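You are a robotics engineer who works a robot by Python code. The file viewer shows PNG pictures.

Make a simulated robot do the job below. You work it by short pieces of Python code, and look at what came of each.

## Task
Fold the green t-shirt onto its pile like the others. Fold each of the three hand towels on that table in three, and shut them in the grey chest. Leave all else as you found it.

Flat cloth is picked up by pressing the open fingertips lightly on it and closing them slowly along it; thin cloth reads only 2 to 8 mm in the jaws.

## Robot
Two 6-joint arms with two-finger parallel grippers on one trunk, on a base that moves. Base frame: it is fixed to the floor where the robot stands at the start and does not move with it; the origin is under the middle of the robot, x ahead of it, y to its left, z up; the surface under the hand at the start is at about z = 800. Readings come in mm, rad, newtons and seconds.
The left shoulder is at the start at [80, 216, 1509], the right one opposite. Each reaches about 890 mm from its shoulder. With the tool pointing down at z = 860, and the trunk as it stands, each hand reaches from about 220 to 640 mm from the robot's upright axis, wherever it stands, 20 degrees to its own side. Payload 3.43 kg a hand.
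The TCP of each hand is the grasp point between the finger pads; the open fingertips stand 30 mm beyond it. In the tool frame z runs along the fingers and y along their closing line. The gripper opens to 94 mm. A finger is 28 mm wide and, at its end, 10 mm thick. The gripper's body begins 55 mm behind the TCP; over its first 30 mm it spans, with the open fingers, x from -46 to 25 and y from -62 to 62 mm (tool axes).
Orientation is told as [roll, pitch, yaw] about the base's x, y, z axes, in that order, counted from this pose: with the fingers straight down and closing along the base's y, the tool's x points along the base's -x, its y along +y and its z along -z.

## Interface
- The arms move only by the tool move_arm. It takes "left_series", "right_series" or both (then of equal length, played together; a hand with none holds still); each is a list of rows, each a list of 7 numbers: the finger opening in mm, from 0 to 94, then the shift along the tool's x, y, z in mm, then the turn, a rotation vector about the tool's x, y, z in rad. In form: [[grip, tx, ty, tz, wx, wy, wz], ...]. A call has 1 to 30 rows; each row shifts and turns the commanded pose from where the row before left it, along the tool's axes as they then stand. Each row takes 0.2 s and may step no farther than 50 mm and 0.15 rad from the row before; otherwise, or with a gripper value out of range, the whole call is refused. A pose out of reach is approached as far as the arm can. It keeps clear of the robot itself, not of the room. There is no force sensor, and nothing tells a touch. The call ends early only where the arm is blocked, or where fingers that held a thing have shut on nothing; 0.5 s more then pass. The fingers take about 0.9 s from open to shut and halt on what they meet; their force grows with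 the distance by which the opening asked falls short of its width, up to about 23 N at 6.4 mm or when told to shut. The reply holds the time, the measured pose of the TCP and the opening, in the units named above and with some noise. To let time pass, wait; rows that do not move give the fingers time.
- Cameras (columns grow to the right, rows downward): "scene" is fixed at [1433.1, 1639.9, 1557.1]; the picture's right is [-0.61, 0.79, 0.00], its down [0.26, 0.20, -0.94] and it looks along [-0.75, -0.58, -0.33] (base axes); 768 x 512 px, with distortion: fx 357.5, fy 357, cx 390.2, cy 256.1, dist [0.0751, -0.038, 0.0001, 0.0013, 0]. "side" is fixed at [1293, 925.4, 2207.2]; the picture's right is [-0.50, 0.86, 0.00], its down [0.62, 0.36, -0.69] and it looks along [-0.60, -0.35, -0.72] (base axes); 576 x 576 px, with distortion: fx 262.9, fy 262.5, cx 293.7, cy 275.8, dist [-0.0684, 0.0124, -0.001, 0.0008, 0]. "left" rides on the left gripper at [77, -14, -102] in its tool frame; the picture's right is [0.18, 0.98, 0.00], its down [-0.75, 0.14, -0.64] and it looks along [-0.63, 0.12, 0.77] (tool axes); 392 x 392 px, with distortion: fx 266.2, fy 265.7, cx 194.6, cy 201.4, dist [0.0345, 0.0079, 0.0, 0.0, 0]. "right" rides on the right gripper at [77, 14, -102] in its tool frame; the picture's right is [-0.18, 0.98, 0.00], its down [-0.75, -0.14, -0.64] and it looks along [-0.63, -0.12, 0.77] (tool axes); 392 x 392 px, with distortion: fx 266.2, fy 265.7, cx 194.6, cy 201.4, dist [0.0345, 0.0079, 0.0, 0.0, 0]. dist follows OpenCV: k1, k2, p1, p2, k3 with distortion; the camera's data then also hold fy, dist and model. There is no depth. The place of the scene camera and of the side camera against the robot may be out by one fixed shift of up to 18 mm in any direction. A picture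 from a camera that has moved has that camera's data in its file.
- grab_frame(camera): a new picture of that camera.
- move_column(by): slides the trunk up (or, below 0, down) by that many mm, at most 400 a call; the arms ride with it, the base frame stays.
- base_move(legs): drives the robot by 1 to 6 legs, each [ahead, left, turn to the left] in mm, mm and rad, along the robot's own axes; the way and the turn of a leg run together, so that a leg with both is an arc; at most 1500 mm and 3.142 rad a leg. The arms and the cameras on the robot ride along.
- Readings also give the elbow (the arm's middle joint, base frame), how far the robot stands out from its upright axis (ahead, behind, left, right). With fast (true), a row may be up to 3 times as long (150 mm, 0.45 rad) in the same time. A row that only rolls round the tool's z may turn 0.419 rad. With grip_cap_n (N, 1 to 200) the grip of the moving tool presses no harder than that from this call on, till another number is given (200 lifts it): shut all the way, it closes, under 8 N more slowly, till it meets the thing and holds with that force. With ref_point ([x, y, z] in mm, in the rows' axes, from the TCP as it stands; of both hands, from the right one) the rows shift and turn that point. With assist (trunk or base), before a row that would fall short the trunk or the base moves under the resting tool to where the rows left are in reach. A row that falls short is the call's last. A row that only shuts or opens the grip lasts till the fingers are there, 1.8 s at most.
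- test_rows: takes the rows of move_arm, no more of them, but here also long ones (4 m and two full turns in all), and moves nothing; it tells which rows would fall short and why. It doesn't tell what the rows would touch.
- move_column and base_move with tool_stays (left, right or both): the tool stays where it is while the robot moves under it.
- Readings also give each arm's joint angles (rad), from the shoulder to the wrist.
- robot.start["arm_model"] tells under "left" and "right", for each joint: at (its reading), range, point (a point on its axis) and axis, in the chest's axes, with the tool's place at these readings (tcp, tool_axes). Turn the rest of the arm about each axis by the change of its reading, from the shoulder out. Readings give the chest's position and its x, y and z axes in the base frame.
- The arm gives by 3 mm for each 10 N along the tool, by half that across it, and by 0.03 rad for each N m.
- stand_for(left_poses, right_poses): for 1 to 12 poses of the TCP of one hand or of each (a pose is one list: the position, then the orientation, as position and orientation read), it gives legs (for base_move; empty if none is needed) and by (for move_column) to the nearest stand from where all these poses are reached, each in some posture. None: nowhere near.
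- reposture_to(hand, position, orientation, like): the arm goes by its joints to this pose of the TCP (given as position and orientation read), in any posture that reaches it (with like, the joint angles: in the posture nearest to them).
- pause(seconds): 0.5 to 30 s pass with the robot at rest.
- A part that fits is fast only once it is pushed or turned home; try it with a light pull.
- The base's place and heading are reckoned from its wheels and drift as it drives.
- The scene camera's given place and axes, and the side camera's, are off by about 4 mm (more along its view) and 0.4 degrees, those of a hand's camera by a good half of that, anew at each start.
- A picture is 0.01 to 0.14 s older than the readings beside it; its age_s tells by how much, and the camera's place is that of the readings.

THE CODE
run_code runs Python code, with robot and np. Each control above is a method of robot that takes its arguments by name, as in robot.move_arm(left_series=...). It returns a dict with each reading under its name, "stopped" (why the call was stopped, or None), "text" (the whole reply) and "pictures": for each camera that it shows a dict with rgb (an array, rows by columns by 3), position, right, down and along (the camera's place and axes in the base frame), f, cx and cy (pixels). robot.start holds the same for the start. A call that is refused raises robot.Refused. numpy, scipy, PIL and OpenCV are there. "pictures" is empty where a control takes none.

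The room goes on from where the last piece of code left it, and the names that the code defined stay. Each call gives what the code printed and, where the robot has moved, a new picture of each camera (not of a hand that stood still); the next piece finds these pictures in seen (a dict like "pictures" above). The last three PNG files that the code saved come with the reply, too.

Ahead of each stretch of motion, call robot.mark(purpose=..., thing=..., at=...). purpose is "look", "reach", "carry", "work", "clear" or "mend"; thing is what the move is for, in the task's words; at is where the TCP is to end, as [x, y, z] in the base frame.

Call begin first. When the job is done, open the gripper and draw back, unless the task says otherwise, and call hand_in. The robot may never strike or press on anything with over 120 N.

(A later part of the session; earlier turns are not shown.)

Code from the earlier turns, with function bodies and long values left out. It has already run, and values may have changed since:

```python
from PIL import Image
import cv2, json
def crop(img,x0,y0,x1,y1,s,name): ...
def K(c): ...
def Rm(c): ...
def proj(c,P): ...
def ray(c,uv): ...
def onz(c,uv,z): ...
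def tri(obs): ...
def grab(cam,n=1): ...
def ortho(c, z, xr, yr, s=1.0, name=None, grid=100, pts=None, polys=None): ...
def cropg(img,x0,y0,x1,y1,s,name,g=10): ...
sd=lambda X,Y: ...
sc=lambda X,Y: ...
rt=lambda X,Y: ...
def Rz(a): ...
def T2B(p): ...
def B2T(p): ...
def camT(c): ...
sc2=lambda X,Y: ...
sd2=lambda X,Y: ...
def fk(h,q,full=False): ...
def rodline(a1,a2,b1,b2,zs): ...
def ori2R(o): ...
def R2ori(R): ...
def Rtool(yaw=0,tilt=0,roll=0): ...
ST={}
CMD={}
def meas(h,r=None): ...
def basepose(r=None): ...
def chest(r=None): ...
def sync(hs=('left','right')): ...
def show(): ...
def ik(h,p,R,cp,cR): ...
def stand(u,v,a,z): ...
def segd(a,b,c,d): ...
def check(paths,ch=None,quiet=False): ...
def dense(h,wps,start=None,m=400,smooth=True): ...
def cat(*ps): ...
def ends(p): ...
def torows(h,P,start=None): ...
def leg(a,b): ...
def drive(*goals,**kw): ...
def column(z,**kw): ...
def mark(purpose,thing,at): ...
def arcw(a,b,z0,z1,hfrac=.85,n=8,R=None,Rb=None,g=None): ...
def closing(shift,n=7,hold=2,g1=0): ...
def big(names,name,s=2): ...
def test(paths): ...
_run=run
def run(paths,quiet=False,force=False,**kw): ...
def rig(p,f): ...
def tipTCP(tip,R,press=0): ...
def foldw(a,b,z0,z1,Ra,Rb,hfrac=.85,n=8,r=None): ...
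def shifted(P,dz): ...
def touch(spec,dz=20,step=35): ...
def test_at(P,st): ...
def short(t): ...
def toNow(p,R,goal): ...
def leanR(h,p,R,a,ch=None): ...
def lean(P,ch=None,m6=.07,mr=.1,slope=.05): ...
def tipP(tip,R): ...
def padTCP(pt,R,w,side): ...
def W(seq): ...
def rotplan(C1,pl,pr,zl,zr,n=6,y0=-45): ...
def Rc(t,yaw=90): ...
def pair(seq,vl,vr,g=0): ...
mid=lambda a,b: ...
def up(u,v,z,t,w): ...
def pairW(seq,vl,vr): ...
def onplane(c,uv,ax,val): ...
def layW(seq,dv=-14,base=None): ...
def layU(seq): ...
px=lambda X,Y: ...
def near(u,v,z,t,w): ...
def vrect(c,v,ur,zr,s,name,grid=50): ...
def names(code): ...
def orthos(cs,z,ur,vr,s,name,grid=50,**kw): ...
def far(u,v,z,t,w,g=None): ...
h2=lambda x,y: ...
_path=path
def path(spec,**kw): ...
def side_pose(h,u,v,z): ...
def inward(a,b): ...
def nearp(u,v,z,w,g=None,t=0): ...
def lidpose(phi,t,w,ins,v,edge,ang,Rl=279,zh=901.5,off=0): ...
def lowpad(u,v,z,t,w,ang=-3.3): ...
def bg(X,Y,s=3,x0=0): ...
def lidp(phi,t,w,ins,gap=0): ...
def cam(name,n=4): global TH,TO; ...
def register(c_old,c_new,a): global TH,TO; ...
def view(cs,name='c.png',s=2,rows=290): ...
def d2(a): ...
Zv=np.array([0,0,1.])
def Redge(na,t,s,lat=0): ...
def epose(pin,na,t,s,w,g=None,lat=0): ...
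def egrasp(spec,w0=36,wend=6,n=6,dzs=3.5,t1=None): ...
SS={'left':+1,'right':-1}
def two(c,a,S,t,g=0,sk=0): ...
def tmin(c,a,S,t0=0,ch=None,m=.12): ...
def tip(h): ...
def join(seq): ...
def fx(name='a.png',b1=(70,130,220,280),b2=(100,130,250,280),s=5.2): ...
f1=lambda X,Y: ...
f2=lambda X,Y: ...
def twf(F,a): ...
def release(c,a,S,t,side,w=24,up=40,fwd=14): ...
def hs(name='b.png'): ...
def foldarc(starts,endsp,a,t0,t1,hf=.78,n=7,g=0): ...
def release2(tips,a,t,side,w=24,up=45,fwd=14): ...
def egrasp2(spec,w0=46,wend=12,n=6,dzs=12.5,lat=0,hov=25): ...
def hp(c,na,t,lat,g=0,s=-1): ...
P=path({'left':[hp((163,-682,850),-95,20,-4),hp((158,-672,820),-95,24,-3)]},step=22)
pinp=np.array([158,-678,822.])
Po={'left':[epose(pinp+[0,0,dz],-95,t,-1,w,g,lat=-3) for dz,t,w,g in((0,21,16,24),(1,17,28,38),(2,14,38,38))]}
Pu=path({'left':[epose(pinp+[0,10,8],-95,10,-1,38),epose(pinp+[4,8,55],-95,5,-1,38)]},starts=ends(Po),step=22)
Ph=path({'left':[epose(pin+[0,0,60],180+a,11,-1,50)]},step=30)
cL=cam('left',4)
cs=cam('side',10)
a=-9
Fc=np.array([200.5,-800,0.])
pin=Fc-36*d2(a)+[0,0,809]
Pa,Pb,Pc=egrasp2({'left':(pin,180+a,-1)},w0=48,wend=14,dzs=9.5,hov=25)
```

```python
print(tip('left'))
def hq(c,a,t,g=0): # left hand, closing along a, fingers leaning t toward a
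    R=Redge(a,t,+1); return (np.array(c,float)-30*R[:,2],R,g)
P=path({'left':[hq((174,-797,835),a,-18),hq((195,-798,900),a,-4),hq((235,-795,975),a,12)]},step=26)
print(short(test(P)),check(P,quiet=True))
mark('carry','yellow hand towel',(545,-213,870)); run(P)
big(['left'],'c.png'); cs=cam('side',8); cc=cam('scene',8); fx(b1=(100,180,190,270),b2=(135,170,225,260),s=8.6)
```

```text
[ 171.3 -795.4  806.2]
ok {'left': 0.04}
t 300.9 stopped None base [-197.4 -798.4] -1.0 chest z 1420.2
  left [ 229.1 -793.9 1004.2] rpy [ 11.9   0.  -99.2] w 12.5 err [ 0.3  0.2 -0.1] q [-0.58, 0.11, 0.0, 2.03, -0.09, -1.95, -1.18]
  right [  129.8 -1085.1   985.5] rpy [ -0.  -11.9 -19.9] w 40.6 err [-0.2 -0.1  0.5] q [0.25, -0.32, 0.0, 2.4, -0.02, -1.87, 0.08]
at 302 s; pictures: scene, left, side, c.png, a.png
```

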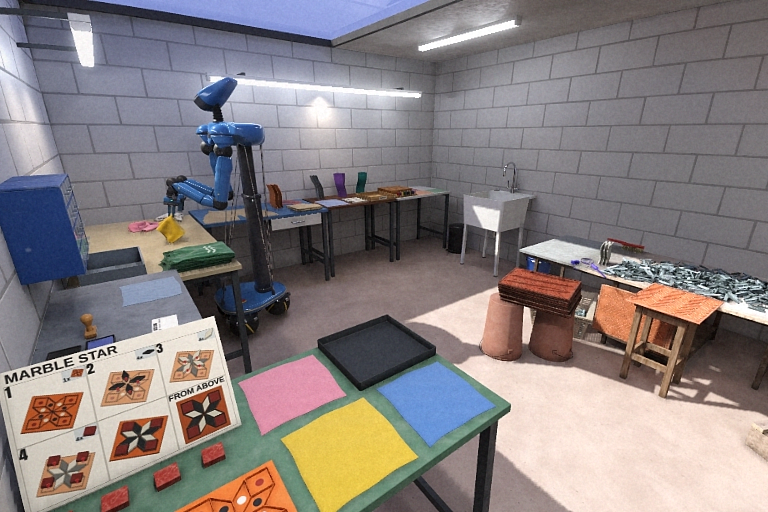

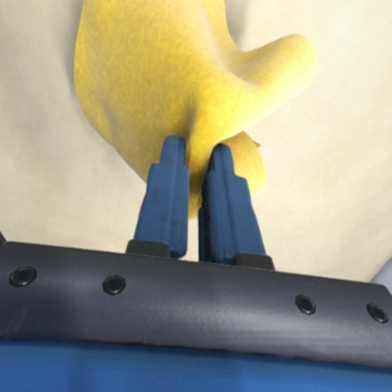

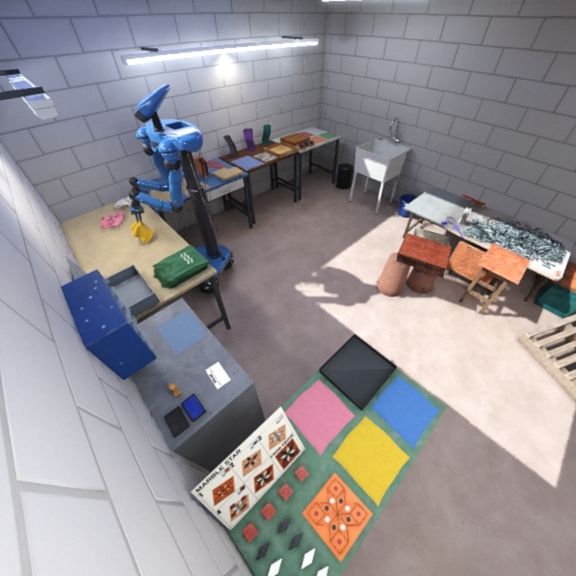

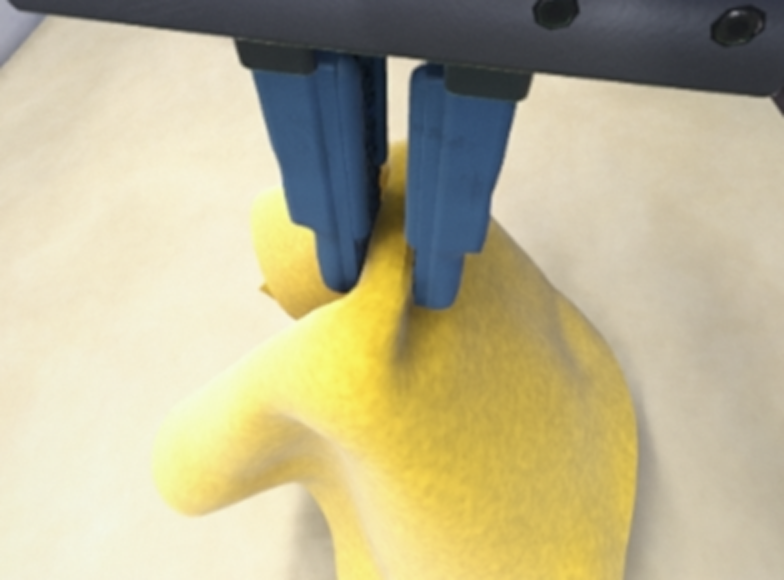

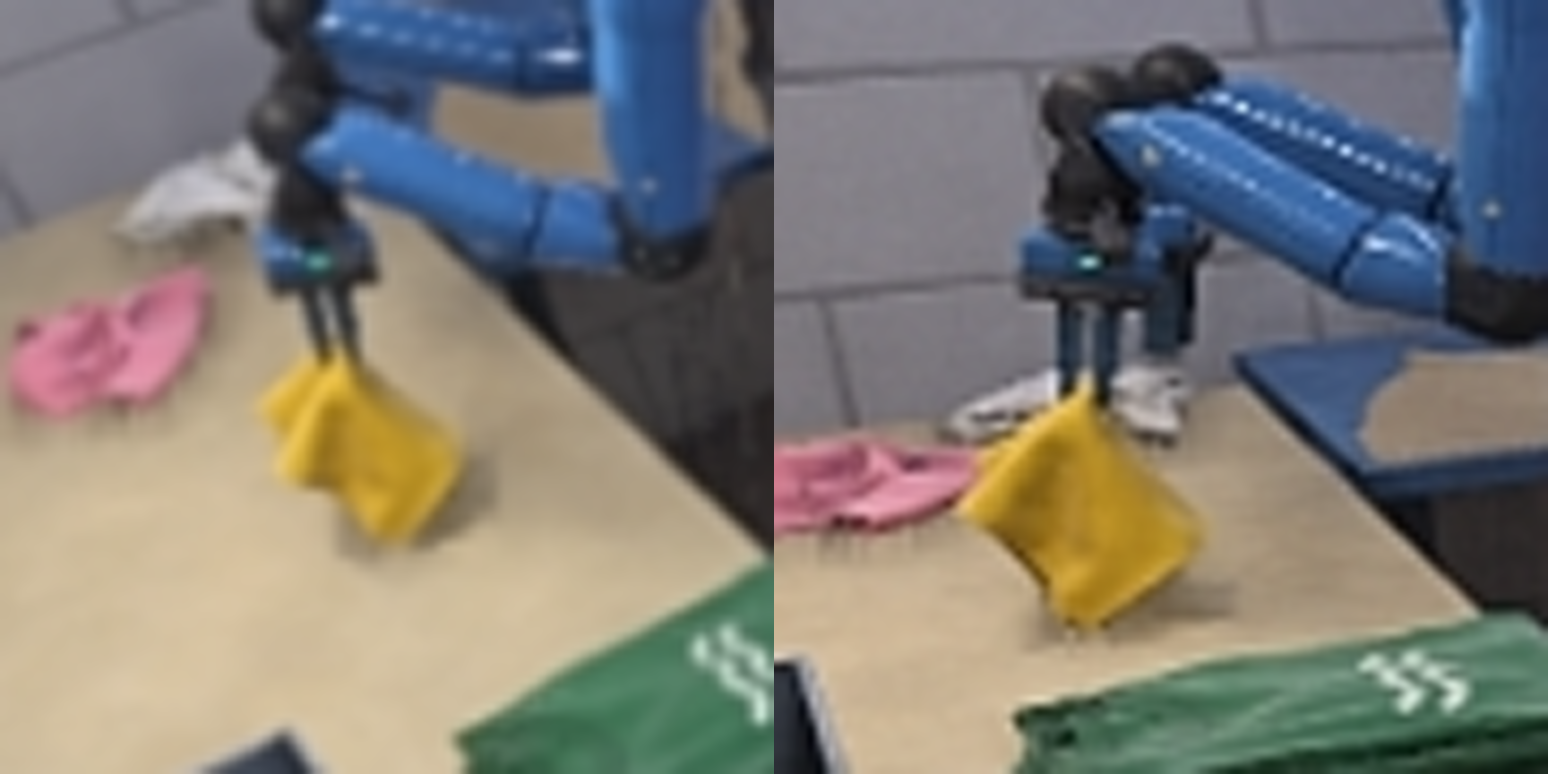

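```python
g1=lambda X,Y:(100+(X+.5)/8.6-.5,180+(Y+.5)/8.6-.5); g2=lambda X,Y:(135+(X-774+.5)/8.6-.5,170+(Y+.5)/8.6-.5)
for nm,A,B in (('tip',(335,355),(1088,385)),('bottom',(400,545),(1090,628)),('Lwing',(278,468),(962,512)),('Rwing',(260,405),(983,458)),('apex',(465,440),(1205,530))):
    print(nm,*[np.round(x) for x in tri([(cs,g1(*A)),(cc,g2(*B))])])
cL=cam('left',4)
print(tri([(cL,bg(170,495,2)),(cs,g1(278,468))]), tri([(cL,bg(262,200,2)),(cs,g1(260,405))]))
cs=cam('side',24); cc=cam('scene',24); fx(b1=(120,210,165,255),b2=(148,207,193,252),s=17)
```

```text
tip [ 228. -771.  991.] [1. 1.]
bottom [ 264. -713.  807.] [4. 4.]
Lwing [ 325. -780.  899.] [5. 5.]
Rwing [ 301. -860.  924.] [3. 3.]
apex [ 165. -736.  870.] [8. 8.]
(array([ 321.9, -751.5,  916.2]), [1.1789598495175093, 1.1789598495175249]) (array([ 301.6, -857.6,  930.2]), [4.95934468656242, 4.959344686562323])
at 302 s; pictures: a.png
```

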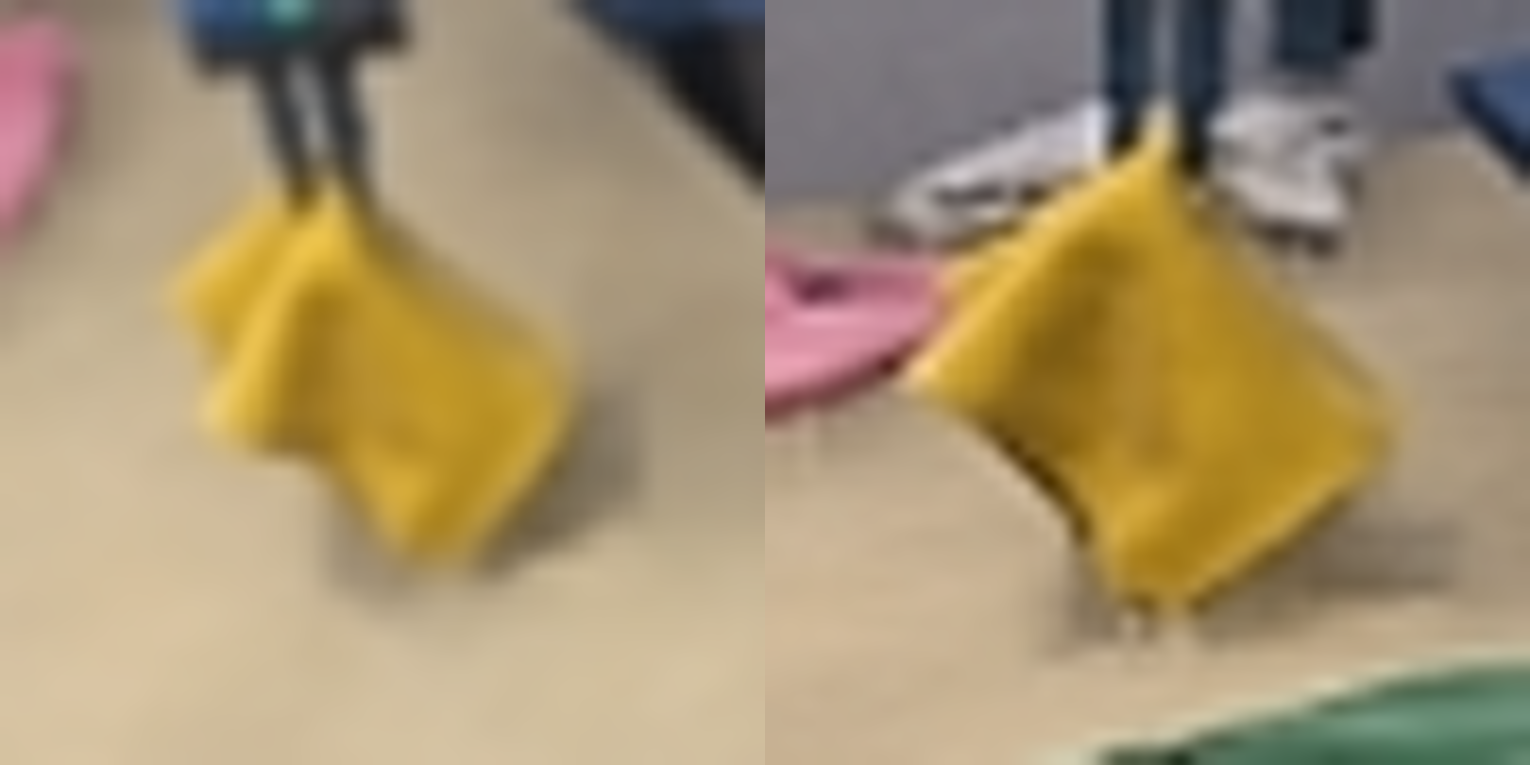

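```python
import inspect
for n in ['scene','side']:
    c=cam(n); Image.fromarray(cv2.resize(c['rgb'],None,fx=2,fy=2,interpolation=cv2.INTER_CUBIC)).save(n+'.png')
big(['left','right'],'h.png',2)
show()
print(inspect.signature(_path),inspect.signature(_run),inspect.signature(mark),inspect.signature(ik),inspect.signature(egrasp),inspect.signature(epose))
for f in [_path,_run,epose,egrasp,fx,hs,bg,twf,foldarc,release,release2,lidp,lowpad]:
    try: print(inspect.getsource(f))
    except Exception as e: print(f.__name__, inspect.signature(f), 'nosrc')
```

```text
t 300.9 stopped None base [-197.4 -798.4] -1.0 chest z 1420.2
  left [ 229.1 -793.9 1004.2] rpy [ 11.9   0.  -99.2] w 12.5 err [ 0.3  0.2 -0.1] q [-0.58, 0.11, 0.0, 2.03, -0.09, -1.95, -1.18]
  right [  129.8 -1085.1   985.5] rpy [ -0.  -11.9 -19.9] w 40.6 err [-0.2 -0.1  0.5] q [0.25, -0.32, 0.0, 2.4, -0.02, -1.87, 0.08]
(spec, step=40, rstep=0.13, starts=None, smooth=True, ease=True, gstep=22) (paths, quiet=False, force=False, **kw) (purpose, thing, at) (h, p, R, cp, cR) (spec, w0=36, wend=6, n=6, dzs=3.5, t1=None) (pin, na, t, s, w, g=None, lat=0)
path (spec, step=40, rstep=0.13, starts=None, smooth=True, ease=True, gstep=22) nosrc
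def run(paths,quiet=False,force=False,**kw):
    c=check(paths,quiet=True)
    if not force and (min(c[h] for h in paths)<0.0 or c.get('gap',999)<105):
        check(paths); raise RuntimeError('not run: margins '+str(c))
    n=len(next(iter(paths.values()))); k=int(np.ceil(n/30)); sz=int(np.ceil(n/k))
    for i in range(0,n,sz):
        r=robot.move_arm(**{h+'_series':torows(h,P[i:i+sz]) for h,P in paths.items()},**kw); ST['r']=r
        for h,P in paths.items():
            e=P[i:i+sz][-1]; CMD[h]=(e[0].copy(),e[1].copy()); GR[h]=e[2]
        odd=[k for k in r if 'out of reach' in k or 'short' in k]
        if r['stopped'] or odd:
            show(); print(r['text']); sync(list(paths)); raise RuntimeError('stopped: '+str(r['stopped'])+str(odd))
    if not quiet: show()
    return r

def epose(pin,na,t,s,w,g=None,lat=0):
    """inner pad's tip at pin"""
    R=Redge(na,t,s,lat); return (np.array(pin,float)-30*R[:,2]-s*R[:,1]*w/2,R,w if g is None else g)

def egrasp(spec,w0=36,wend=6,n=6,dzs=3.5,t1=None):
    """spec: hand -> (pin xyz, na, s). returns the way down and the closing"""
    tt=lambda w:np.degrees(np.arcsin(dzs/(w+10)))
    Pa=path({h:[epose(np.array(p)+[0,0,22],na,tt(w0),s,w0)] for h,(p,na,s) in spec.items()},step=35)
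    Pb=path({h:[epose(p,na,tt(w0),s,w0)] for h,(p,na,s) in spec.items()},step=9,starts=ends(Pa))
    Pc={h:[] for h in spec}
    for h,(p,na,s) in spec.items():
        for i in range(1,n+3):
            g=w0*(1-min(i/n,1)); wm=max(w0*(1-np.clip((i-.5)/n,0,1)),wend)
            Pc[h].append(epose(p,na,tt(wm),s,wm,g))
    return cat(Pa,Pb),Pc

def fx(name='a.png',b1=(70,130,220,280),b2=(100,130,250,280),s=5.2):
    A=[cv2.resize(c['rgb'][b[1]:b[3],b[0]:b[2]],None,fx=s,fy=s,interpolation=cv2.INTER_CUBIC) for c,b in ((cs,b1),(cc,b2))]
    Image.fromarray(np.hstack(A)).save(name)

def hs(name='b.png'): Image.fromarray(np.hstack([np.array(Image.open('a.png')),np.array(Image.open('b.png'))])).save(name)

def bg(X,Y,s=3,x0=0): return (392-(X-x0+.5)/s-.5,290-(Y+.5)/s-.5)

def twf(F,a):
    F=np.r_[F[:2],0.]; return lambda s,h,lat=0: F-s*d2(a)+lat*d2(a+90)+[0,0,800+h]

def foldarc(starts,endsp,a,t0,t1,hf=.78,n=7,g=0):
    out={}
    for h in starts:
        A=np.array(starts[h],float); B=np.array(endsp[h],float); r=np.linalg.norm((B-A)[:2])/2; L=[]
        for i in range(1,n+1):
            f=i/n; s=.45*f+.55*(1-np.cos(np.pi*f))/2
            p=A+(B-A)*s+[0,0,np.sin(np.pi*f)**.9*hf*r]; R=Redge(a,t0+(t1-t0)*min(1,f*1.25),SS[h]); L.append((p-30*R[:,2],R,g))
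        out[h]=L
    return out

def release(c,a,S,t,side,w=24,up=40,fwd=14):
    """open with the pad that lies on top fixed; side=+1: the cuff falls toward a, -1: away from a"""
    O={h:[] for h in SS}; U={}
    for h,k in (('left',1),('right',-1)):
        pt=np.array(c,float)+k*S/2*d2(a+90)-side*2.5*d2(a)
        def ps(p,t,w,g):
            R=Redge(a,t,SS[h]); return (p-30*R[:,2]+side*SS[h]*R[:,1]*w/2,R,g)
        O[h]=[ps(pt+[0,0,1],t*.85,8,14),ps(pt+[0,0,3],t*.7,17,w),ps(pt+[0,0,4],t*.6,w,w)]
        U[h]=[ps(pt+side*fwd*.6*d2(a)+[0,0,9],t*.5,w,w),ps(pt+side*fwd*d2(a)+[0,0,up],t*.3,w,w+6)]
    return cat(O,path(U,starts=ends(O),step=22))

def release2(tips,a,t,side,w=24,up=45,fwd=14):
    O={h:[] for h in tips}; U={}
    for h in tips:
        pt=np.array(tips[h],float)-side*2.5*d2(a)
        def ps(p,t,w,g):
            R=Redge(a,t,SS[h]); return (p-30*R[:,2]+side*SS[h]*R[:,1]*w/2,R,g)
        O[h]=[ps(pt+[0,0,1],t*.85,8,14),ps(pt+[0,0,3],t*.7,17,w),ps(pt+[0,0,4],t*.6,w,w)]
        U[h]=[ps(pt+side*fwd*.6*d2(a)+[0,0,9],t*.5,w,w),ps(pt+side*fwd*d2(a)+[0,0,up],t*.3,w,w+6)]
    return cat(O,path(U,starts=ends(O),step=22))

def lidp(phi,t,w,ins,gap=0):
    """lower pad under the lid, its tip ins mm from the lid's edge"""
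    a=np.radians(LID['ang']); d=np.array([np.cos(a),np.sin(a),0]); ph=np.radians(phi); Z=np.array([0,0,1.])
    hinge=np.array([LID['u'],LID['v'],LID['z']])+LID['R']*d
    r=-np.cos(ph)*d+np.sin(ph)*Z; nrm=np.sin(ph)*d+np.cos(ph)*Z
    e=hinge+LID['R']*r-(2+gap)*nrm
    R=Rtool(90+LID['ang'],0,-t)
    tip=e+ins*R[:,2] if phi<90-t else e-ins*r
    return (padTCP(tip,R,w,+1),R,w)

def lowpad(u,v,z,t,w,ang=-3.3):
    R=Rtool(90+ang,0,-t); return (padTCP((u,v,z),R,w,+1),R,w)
at 302 s; pictures: scene.png, side.png, h.png
```

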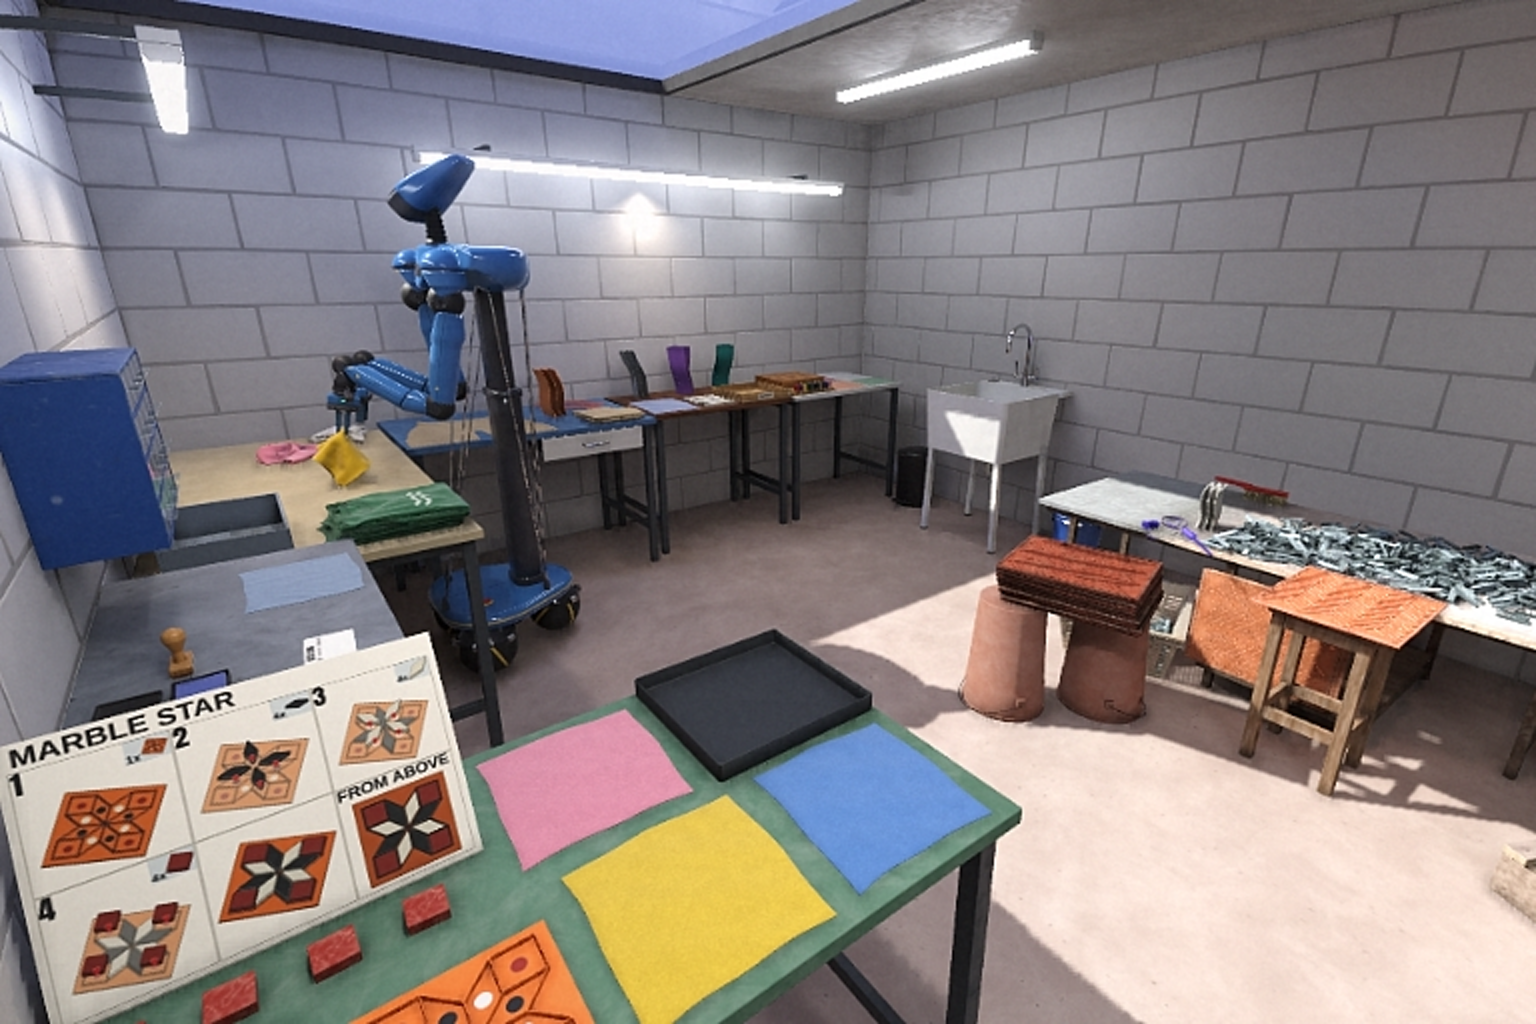

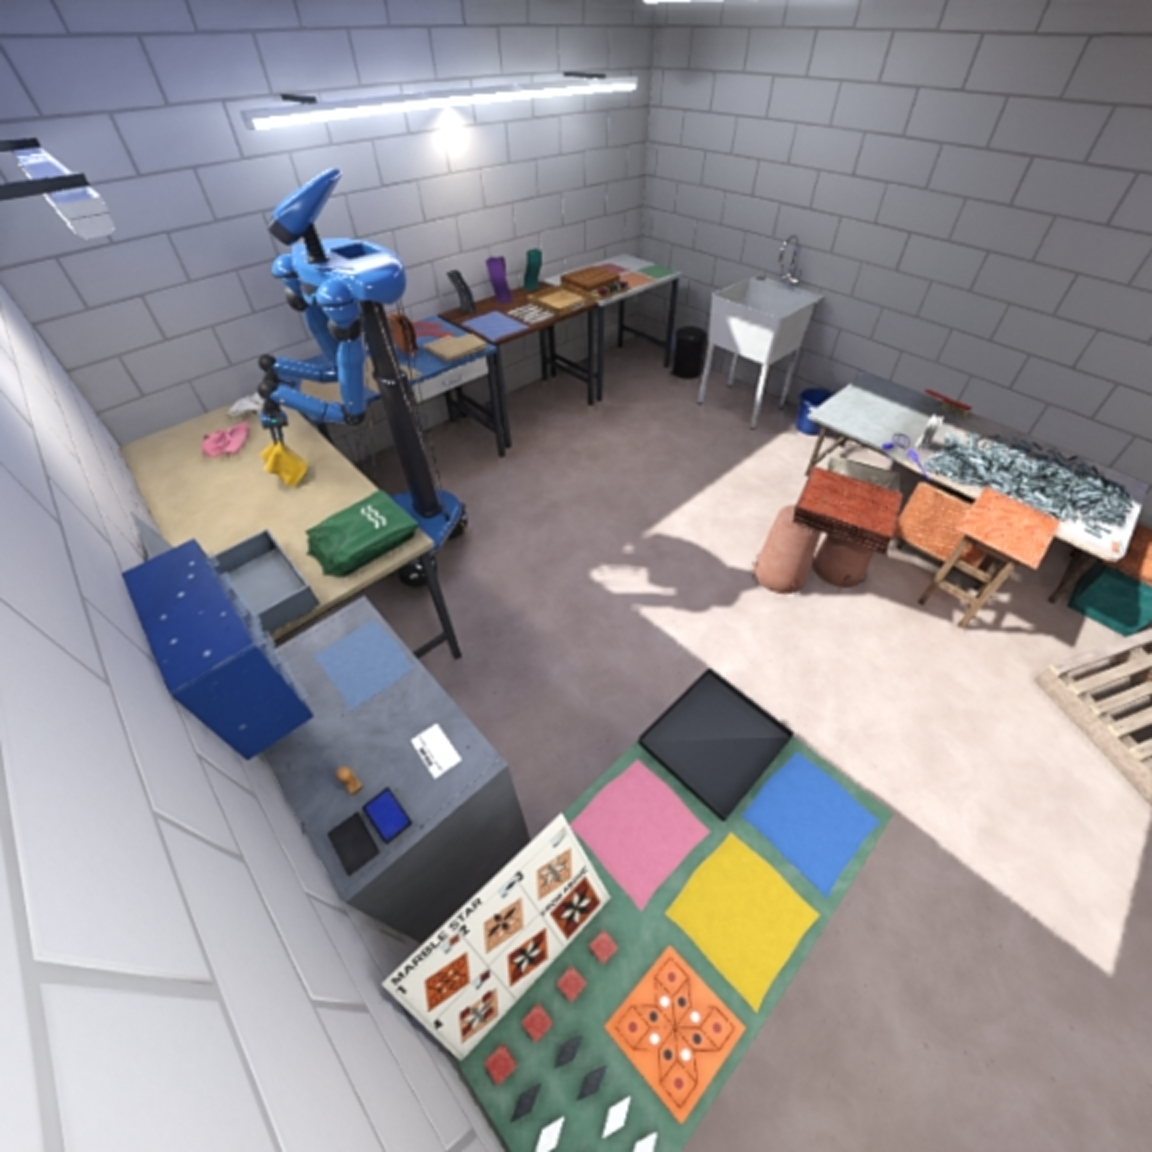

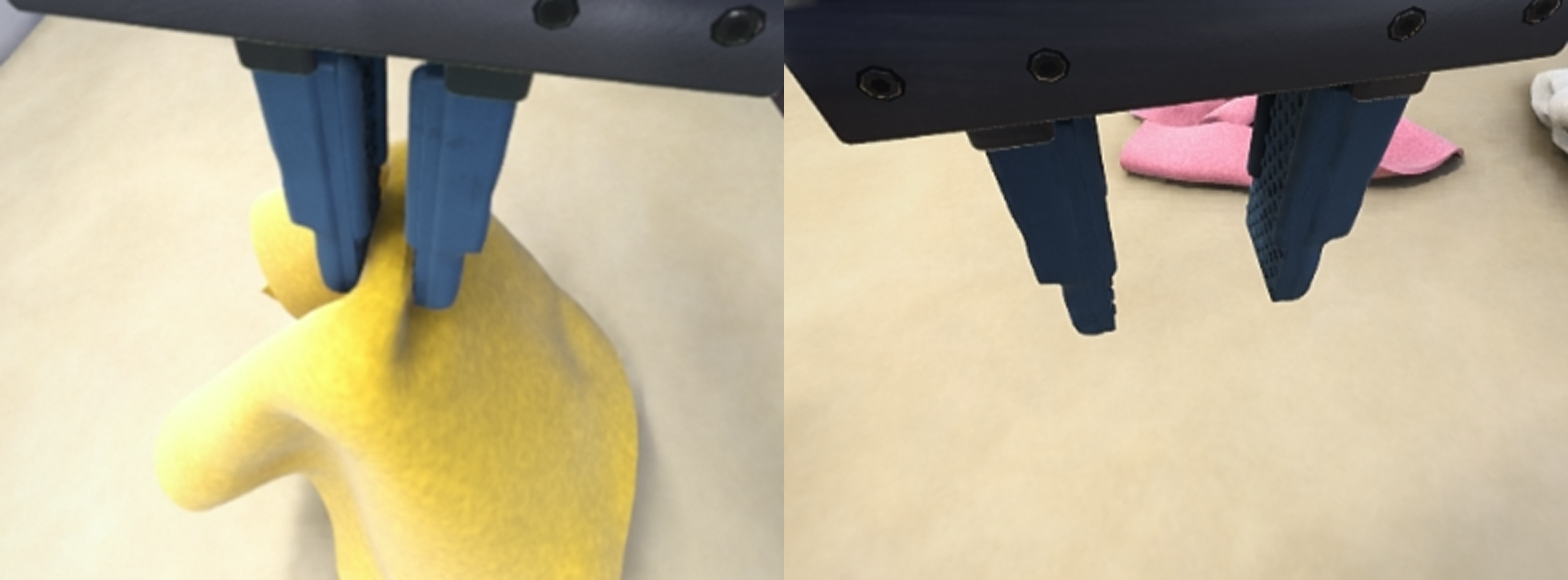

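```python
import time
import scipy.sparse as sp
class Plate:
    def __init__(s,L=300,Wd=156,nx=21,ny=12,c=45,E=4e8,mu=.8):
        s.nx,s.ny=nx,ny; s.mu=mu
        a=np.linspace(-L/2,L/2,nx); b=np.linspace(0,Wd,ny); A,B=np.meshgrid(a,b,indexing='ij')
        s.r=np.c_[A.ravel(),B.ravel()]; n=nx*ny; idx=np.arange(n).reshape(nx,ny); T=[]
        for i in range(nx-1):
            for j in range(ny-1):
                p,q,r,t=idx[i,j],idx[i+1,j],idx[i+1,j+1],idx[i,j+1]
                T+= [(p,q,r),(p,r,t)] if (i+j)%2==0 else [(p,q,t),(q,r,t)]
        s.T=T=np.array(T); ar=.5*(a[1]-a[0])*(b[1]-b[0]); s.m=np.bincount(T.ravel(),minlength=n)*ar/3
        s.m=np.outer(np.r_[.5,np.ones(nx-2),.5],np.r_[.5,np.ones(ny-2),.5]).ravel()*2*ar
        ed={}
        for t in T:
            for k in range(3): ed.setdefault(tuple(sorted((t[k],t[(k+1)%3]))),[]).append(t[(k+2)%3])
        e=np.array(list(ed)); s.D=sp.csr_matrix((np.tile([1.,-1.],len(e)),e.ravel(),np.arange(0,2*len(e)+1,2)),shape=(len(e),n)); s.Dt=s.D.T.tocsr()
        s.l0=np.linalg.norm(s.D@s.r,axis=1); s.k=E*.6
        def d2m(n,h): return sp.diags([1,-2,1],[0,1,2],shape=(n-2,n))/h**2
        def d1m(n,h): return sp.diags([-1,1],[0,1],shape=(n-1,n))/h
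        ha,hb=a[1]-a[0],b[1]-b[0]
        Dx=sp.kron(d2m(nx,ha),sp.diags(np.sqrt(np.r_[.5,np.ones(ny-2),.5]))); Dy=sp.kron(sp.diags(np.sqrt(np.r_[.5,np.ones(nx-2),.5])),d2m(ny,hb)); Dxy=sp.kron(d1m(nx,ha),d1m(ny,hb))
        s.Q=((Dx.T@Dx+Dy.T@Dy+2*Dxy.T@Dxy)*ha*hb*9810*c**3).tocsr()
        s.v=np.zeros((n,3)); s.idx=idx
    def step(s,dt,grip=None,walls=(),floor=0,damp=4):
        x=s.x; d=s.D@x; l=np.sqrt((d*d).sum(1)); u=d/l[:,None]
        dv=((s.D@s.v)*u).sum(1)
        f=-s.Dt@((s.k*(l-s.l0)+s.k*4e-5*dv)[:,None]*u)-s.Q@(x+s.v*4e-4); a=f/s.m[:,None]; a[:,2]-=9810
        v=(s.v+a*dt)*(1-damp*dt); y=x+v*dt
        def con(i,n,pen):
            if len(i)==0: return
            vn=pen/dt; vv=v[i]+n*vn[:,None]; nn=(vv*n).sum(1); vt=vv-n*nn[:,None]; sp_=np.sqrt((vt*vt).sum(1))+1e-9
            v[i]=vv-vt*np.minimum(1,s.mu*vn/sp_)[:,None]; y[i]=x[i]+v[i]*dt
        i=np.nonzero(y[:,2]<floor)[0]; con(i,np.array([[0,0,1.]]),floor-y[i,2])
        for ax,c0,top,rad in walls:
            dd=np.zeros_like(y); dd[:,ax]=y[:,ax]-c0; dd[:,2]=np.maximum(y[:,2]-top,0); ds=np.sqrt((dd*dd).sum(1))+1e-9
            i=np.nonzero(ds<rad)[0]; con(i,dd[i]/ds[i,None],rad-ds[i])
        if grip is not None:
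            gi,gp=grip; v[gi]=(gp-x[gi])/dt; y[gi]=gp
        s.x,s.v=y,v
def gripnodes(P,tip,t,gi,dep=18,yaw=0):
    z=np.sin(np.radians(t))*d2(yaw)-np.cos(np.radians(t))*Zv
    return np.array(tip,float)+P.r[gi,0:1]*d2(yaw+90)+(P.r[gi,1:2]-dep)*z
def simpath(P,way,gi,walls=(),floor=0,dt=2e-4,snap=None,rel=False):
    out=[]
    for (T,a),(T2,b) in zip(way[:-1],way[1:]):
        n=int((T2-T)/dt)
        for k in range(n):
            q=np.array(a)+(np.array(b)-np.array(a))*(k+1)/n
            if k%5==0: 
                q2=np.array(a)+(np.array(b)-np.array(a))*min(k+5,n)/n; g1=gripnodes(P,q2[:3],q2[3],gi); g0=P.x[gi].copy(); k0=k; kn=min(k+5,n)-k
            P.step(dt,(gi,g0+(g1-g0)*(k-k0+1)/kn),walls,floor)
        out.append(P.x.copy())
    if rel:
        for k in range(int(.5/dt)): P.step(dt,None,walls,floor)
        out.append(P.x.copy())
    return out
t0=time.time()
SIM={}
for c in (30,38,46):
    P=Plate(c=c); gi=np.nonzero((abs(P.r[:,0])<16)&(P.r[:,1]<16))[0]
    P.x=np.c_[-P.r[:,1]+18,P.r[:,0],np.zeros(len(P.r))]
    simpath(P,[(0,(0,0,0,-90)),(.4,(0,0,18,-12)),(1.6,(-30,0,220,12)),(2.4,(-30,0,220,12))],gi)
    SIM[c]=P; o=np.array([-30,0,220])
    print(c,'wing',(P.x[P.idx[-1,0]]-o).round(),'corner',(P.x[P.idx[-1,-1]]-o).round(),'mid',(P.x[P.idx[10,-1]]-o).round(),time.time()-t0)
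```

```text
30 wing [100.   5. -48.] corner [  33.   61. -176.] mid [ -67.   -0. -123.] 1.1328182220458984
38 wing [107.  57. -34.] corner [  37.   80. -171.] mid [ -64.   -0. -124.] 2.2528841495513916
46 wing [ 82. 117.  -8.] corner [  34.  118. -157.] mid [ -46.   -0. -132.] 3.364941358566284
at 302 s; pictures: none, as the robot has not moved
```

```python
import copy
def hang(c,mu=.8):
    P=Plate(c=c,mu=mu); gi=np.nonzero((abs(P.r[:,0])<16)&(P.r[:,1]<16))[0]
    P.x=np.c_[-P.r[:,1]+18,P.r[:,0],np.zeros(len(P.r))]
    simpath(P,[(0,(0,0,0,-90)),(.4,(0,0,18,-12)),(1.6,(-30,0,220,12)),(2.4,(-30,0,220,12))],gi); P.x-=np.array([-30,0,220]); return P,gi
def drawP(P,xs,ur=(380,740),s=.62):
    ims=[]
    for x in xs:
        W_=int((ur[1]-ur[0])*s); im=np.full((int(640*s),W_,3),255,np.uint8)
        top=lambda p:np.c_[(p[:,0]-ur[0])*s,(190-p[:,1])*s].astype(np.int32)
        sd=lambda p:np.c_[(p[:,0]-ur[0])*s,(630-p[:,2])*s].astype(np.int32)
        cv2.polylines(im,[top(np.array([[459,186,0],[716,186,0],[716,-186,0],[459,-186,0]]))],True,(0,0,0))
        cv2.polylines(im,[sd(np.array([[459,0,95],[459,0,0],[716,0,0],[716,0,95]]))],False,(0,0,0))
        for f in (top,sd):
            for row in list(P.idx[::2])+list(P.idx.T): cv2.polylines(im,[f(x[row])],False,(200,170,60),1,cv2.LINE_AA)
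            cv2.polylines(im,[f(x[P.idx[:,0]])],False,(255,0,0),1,cv2.LINE_AA); cv2.polylines(im,[f(x[P.idx[:,-1]])],False,(0,0,255),1,cv2.LINE_AA)
        ims.append(im)
    return ims
WALL=[(0,452,87,9),(0,726,400,10)]
def trial(H,way,walls=WALL,T=.55):
    P=copy.deepcopy(H[0]); P.x=P.x+np.array(way[0][:3]); w=[(i*T,q) for i,q in enumerate(way)]
    xs=simpath(P,w,H[1],walls,rel=True); x=xs[-1]
    print('zmax %.0f'%x[:,2].max(),'u',x[:,0].min().round(),x[:,0].max().round(),'corner v',x[P.idx[-1,-1],1].round(),'wing',x[P.idx[-1,0]].round())
    return P,xs
H=hang(34); print((H[0].x[[H[0].idx[-1,0],H[0].idx[-1,-1],H[0].idx[10,-1]]]).round())
ways={'direct':[(560,0,200,12),(560,0,170,12),(575,0,135,12),(595,0,100,14),(615,0,65,16),(635,0,35,18),(645,0,20,20)],
'rim':[(400,0,190,12),(460,0,175,15),(510,0,160,20),(550,0,135,20),(585,0,95,20),(610,0,50,20),(645,0,20,20)],
'flip':[(600,0,200,12),(620,0,165,0),(590,0,130,-5),(560,0,100,-8),(540,0,65,-8),(525,0,35,-8),(520,0,20,-8)]}
rows=[]
for k,w in ways.items():
    print(k,end=' '); P,xs=trial(H,w); rows.append(np.hstack(drawP(P,xs)))
Image.fromarray(np.vstack(rows)).save('a.png')
```

```text
[[ 106.   27.  -42.]
 [  35.   67. -175.]
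 [ -66.   -0. -123.]]
direct zmax 0 u 543.0 699.0 corner v 150.0 wing [699. 150.   0.]
rim zmax 180 u 392.0 515.0 corner v 71.0 wing [476. -11. 134.]
flip zmax 41 u 461.0 591.0 corner v 150.0 wing [461. 149.  41.]
at 302 s; pictures: a.png
```

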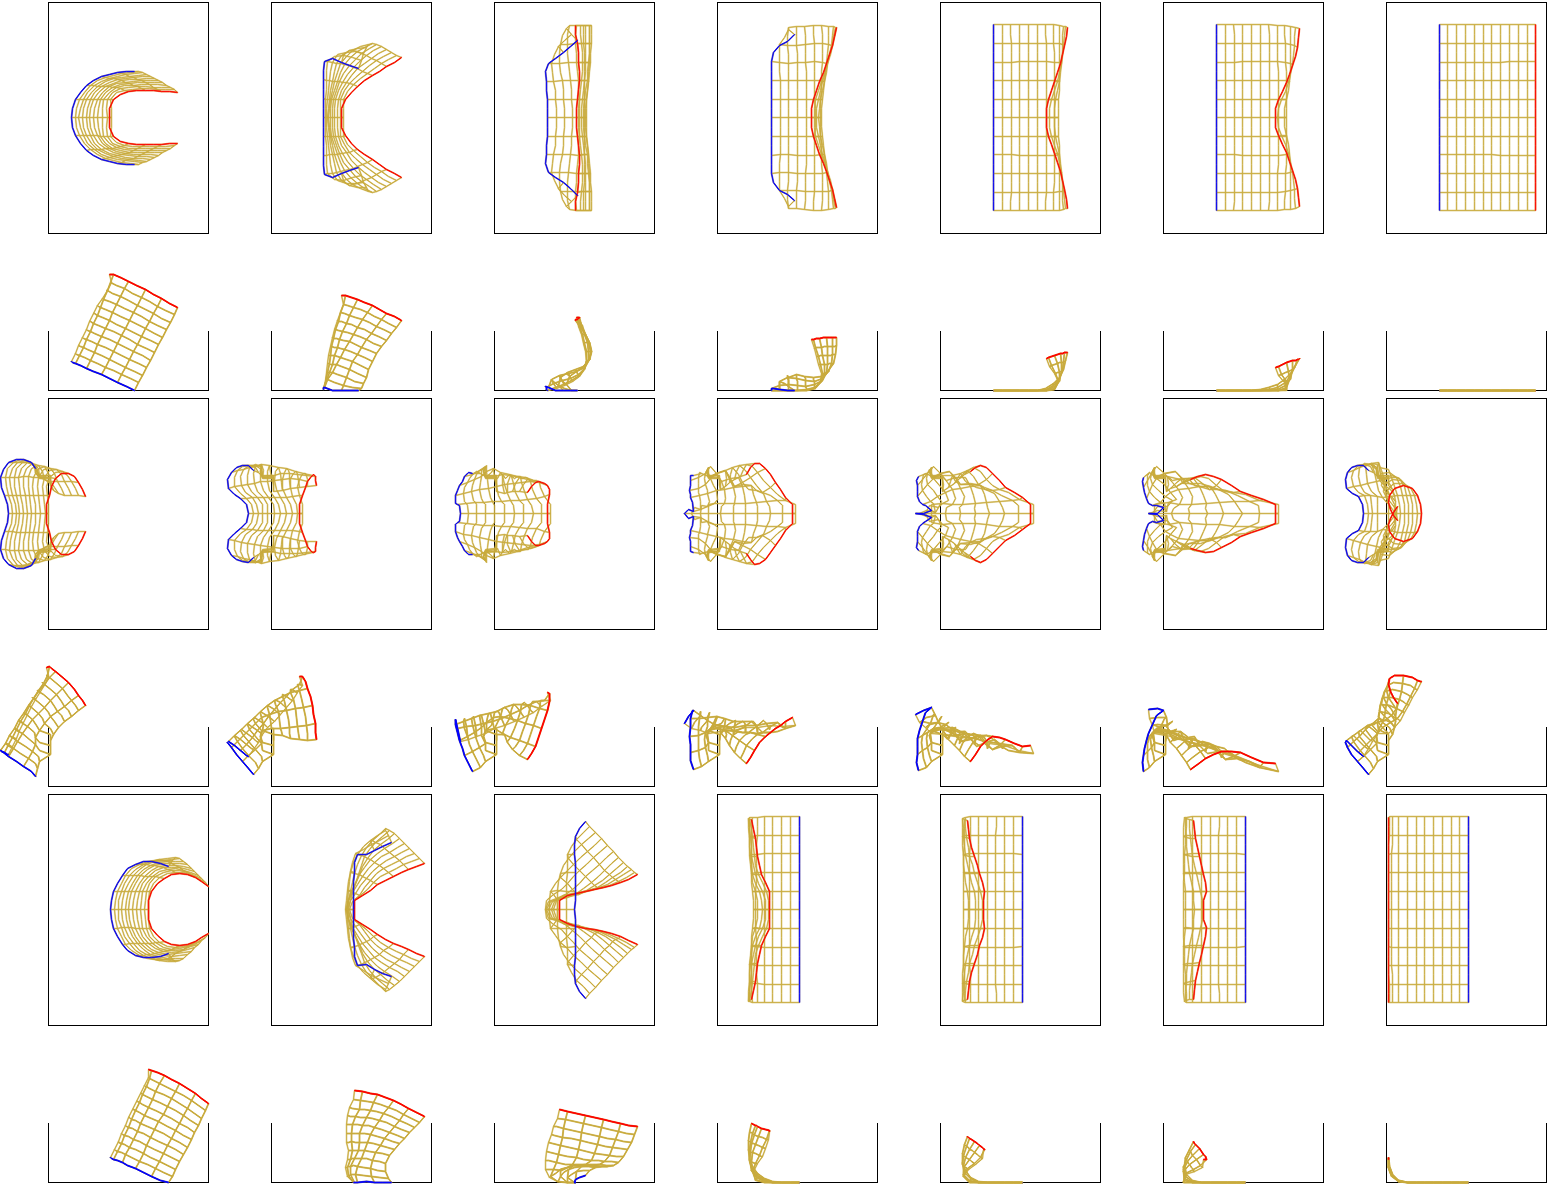

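```python
t0=time.time()
HH={c:hang(c) for c in (26,32)}
ways={'direct':[(560,0,200,12),(560,0,170,12),(570,0,135,12),(585,0,100,14),(600,0,65,16),(615,0,35,18),(625,0,20,20)],
'back':[(590,0,200,12),(585,0,170,12),(555,0,140,12),(560,0,110,14),(590,0,70,16),(615,0,35,18),(625,0,20,20)],
'vert':[(570,0,200,12),(570,0,170,12),(570,0,135,12),(570,0,100,14),(585,0,65,16),(610,0,35,18),(625,0,20,20)]}
res={}
for k,w in ways.items():
    for c in HH:
        for mu in (.7,1.3):
            HH[c][0].mu=mu; print(k,c,mu,end=' '); res[k,c,mu]=trial(HH[c],w)
print(time.time()-t0)
Image.fromarray(np.vstack([np.hstack(drawP(*res[k,26,1.3])) for k in ways])).save('a.png')
```

```text
direct 26 0.7 zmax 68 u 556.0 701.0 corner v 64.0 wing [675.  64.   0.]
direct 26 1.3 zmax 39 u 562.0 679.0 corner v 70.0 wing [679.  55.   1.]
direct 32 0.7 zmax 0 u 558.0 715.0 corner v 150.0 wing [714. 150.   0.]
direct 32 1.3 zmax 29 u 557.0 715.0 corner v 84.0 wing [713. 147.  -0.]
back 26 0.7 zmax 84 u 508.0 640.0 corner v 119.0 wing [640. -31.  -0.]
back 26 1.3 zmax 80 u 509.0 650.0 corner v 87.0 wing [642.  -2.   0.]
back 32 0.7 zmax 23 u 547.0 703.0 corner v 83.0 wing [702. 150.   0.]
back 32 1.3 zmax 25 u 553.0 709.0 corner v 93.0 wing [708. 150.   1.]
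vert 26 0.7 zmax 36 u 491.0 701.0 corner v 118.0 wing [701.  21.   0.]
vert 26 1.3 zmax 44 u 505.0 702.0 corner v 115.0 wing [702.  -0.  -0.]
vert 32 0.7 zmax 0 u 541.0 697.0 corner v 150.0 wing [697. 150.   0.]
vert 32 1.3 zmax 40 u 490.0 700.0 corner v 123.0 wing [700.  28.   0.]
33.01205039024353
at 302 s; pictures: a.png
```

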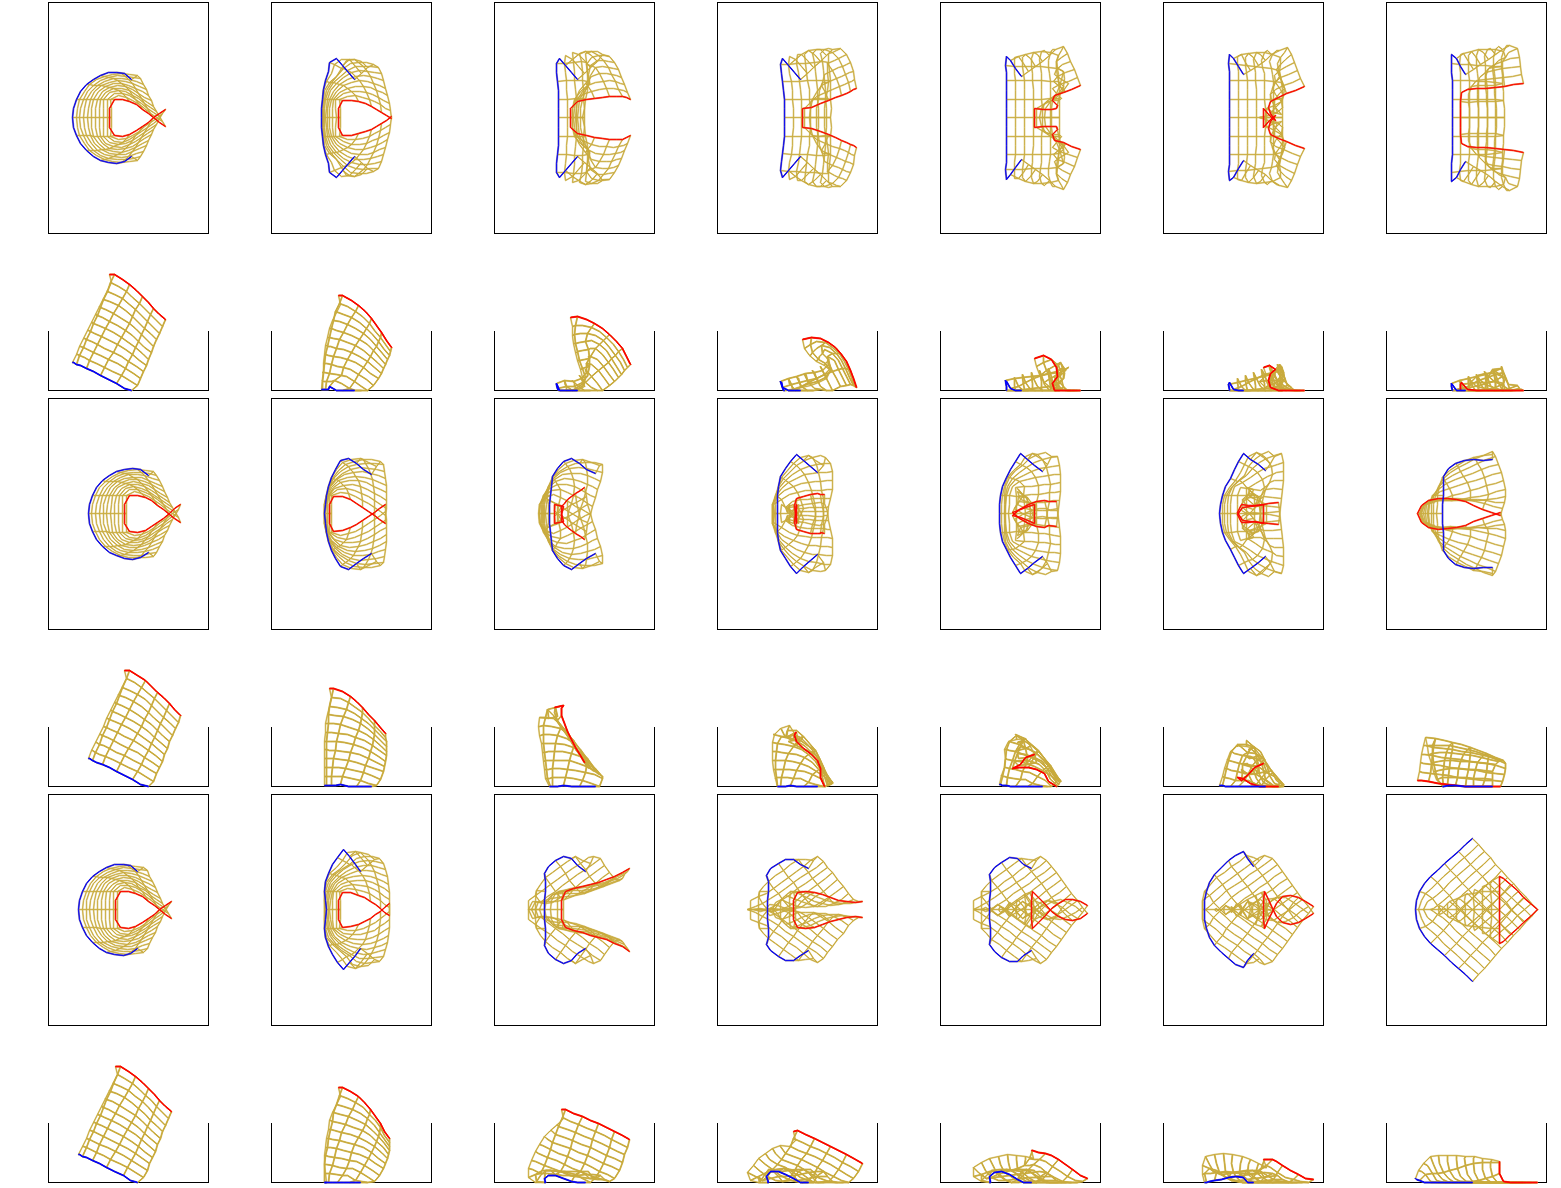

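```python
r=ST['r']; print({k:v for k,v in r.items() if k not in('pictures','text')})
print(r['text'])
cp,cR=chest(); print(cp,cR)
print(ik('left',*CMD['left'],cp,cR))
print(stand(-200,-430,10,1350))
print(SS)
```

```text
{'stopped': None, 'time': 300.9, 'left_position': [376.7, -1137.7, 1004.2], 'left_orientation': [0.208, 0.0, -2.04], 'left_grip_width': 12.5, 'left_joint angles': [-0.583, 0.113, 0.0, 2.028, -0.094, -1.951, -1.178], 'left_elbow': [161.0, -893.0, 1064.0], 'right_position': [193.5, -1384.9, 985.5], 'right_orientation': [0.0, -0.208, -0.656], 'right_grip_width': 40.6, 'right_joint angles': [0.253, -0.316, 0.0, 2.395, -0.017, -1.871, 0.075], 'right_elbow': [-88.0, -1198.0, 1064.0], "left joints allow a turn about the tool's z of": [1.745, -4.189], 'trunk travel left (down, up)': [-752.0, 88.0], 'robot x, y, heading': [-31.0, -1012.3, -0.326], 'stands out': [470.0, 390.0, 370.0, 350.0], 'chest position': [-30.7, -1010.7, 1420.2], 'chest axes': [[0.9485, -0.3167, -0.0002], [0.3167, 0.9485, 0.0], [0.0002, -0.0001, 1.0]]}
time: 300.9
left_position: [376.7, -1137.7, 1004.2]
left_orientation: [0.208, 0.0, -2.04]
left_grip_width: 12.5
left_joint angles: [-0.583, 0.113, 0.0, 2.028, -0.094, -1.951, -1.178]
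left_elbow: [161.0, -893.0, 1064.0]
right_position: [193.5, -1384.9, 985.5]
right_orientation: [0.0, -0.208, -0.656]
right_grip_width: 40.6
right_joint angles: [0.253, -0.316, 0.0, 2.395, -0.017, -1.871, 0.075]
right_elbow: [-88.0, -1198.0, 1064.0]
left joints allow a turn about the tool's z of: [1.745, -4.189]
trunk travel left (down, up): [-752.0, 88.0]
robot x, y, heading: [-31.0, -1012.3, -0.326]
stands out: [470.0, 390.0, 370.0, 350.0]
chest position: [-30.7, -1010.7, 1420.2]
chest axes: [[0.9485, -0.3167, -0.0002], [0.3167, 0.9485, 0.0], [0.0002, -0.0001, 1.0]]
[-197.6 -796.7 1420.2] [[ 1.  0.  0.]
 [-0.  1. -0.]
 [-0.  0.  1.]]
(array([-0.6,  0.1,  2. , -0.1,  2. , -1.2]), array([ -50.9, -625.9, 1064.4]), array([ 186.7, -787.4, 1204.9]), {'reach': np.float64(2.6023000541066916), 'q1': np.float64(1.2838405258123062), 'q2': np.float64(1.2648419710798977), 'q4': np.float64(0.5369170983572848), 'q6': np.float64(0.056836405792078715), 'q7': np.float64(1.8251570035685087)}, array([-115. , -582.2, 1420.4]))
(array([-200., -430., 1350.]), array([[ 1. , -0.2,  0. ],
       [ 0.2,  1. ,  0. ],
       [ 0. ,  0. ,  1. ]]))
{'left': 1, 'right': -1}
at 302 s; pictures: none, as the robot has not moved
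```

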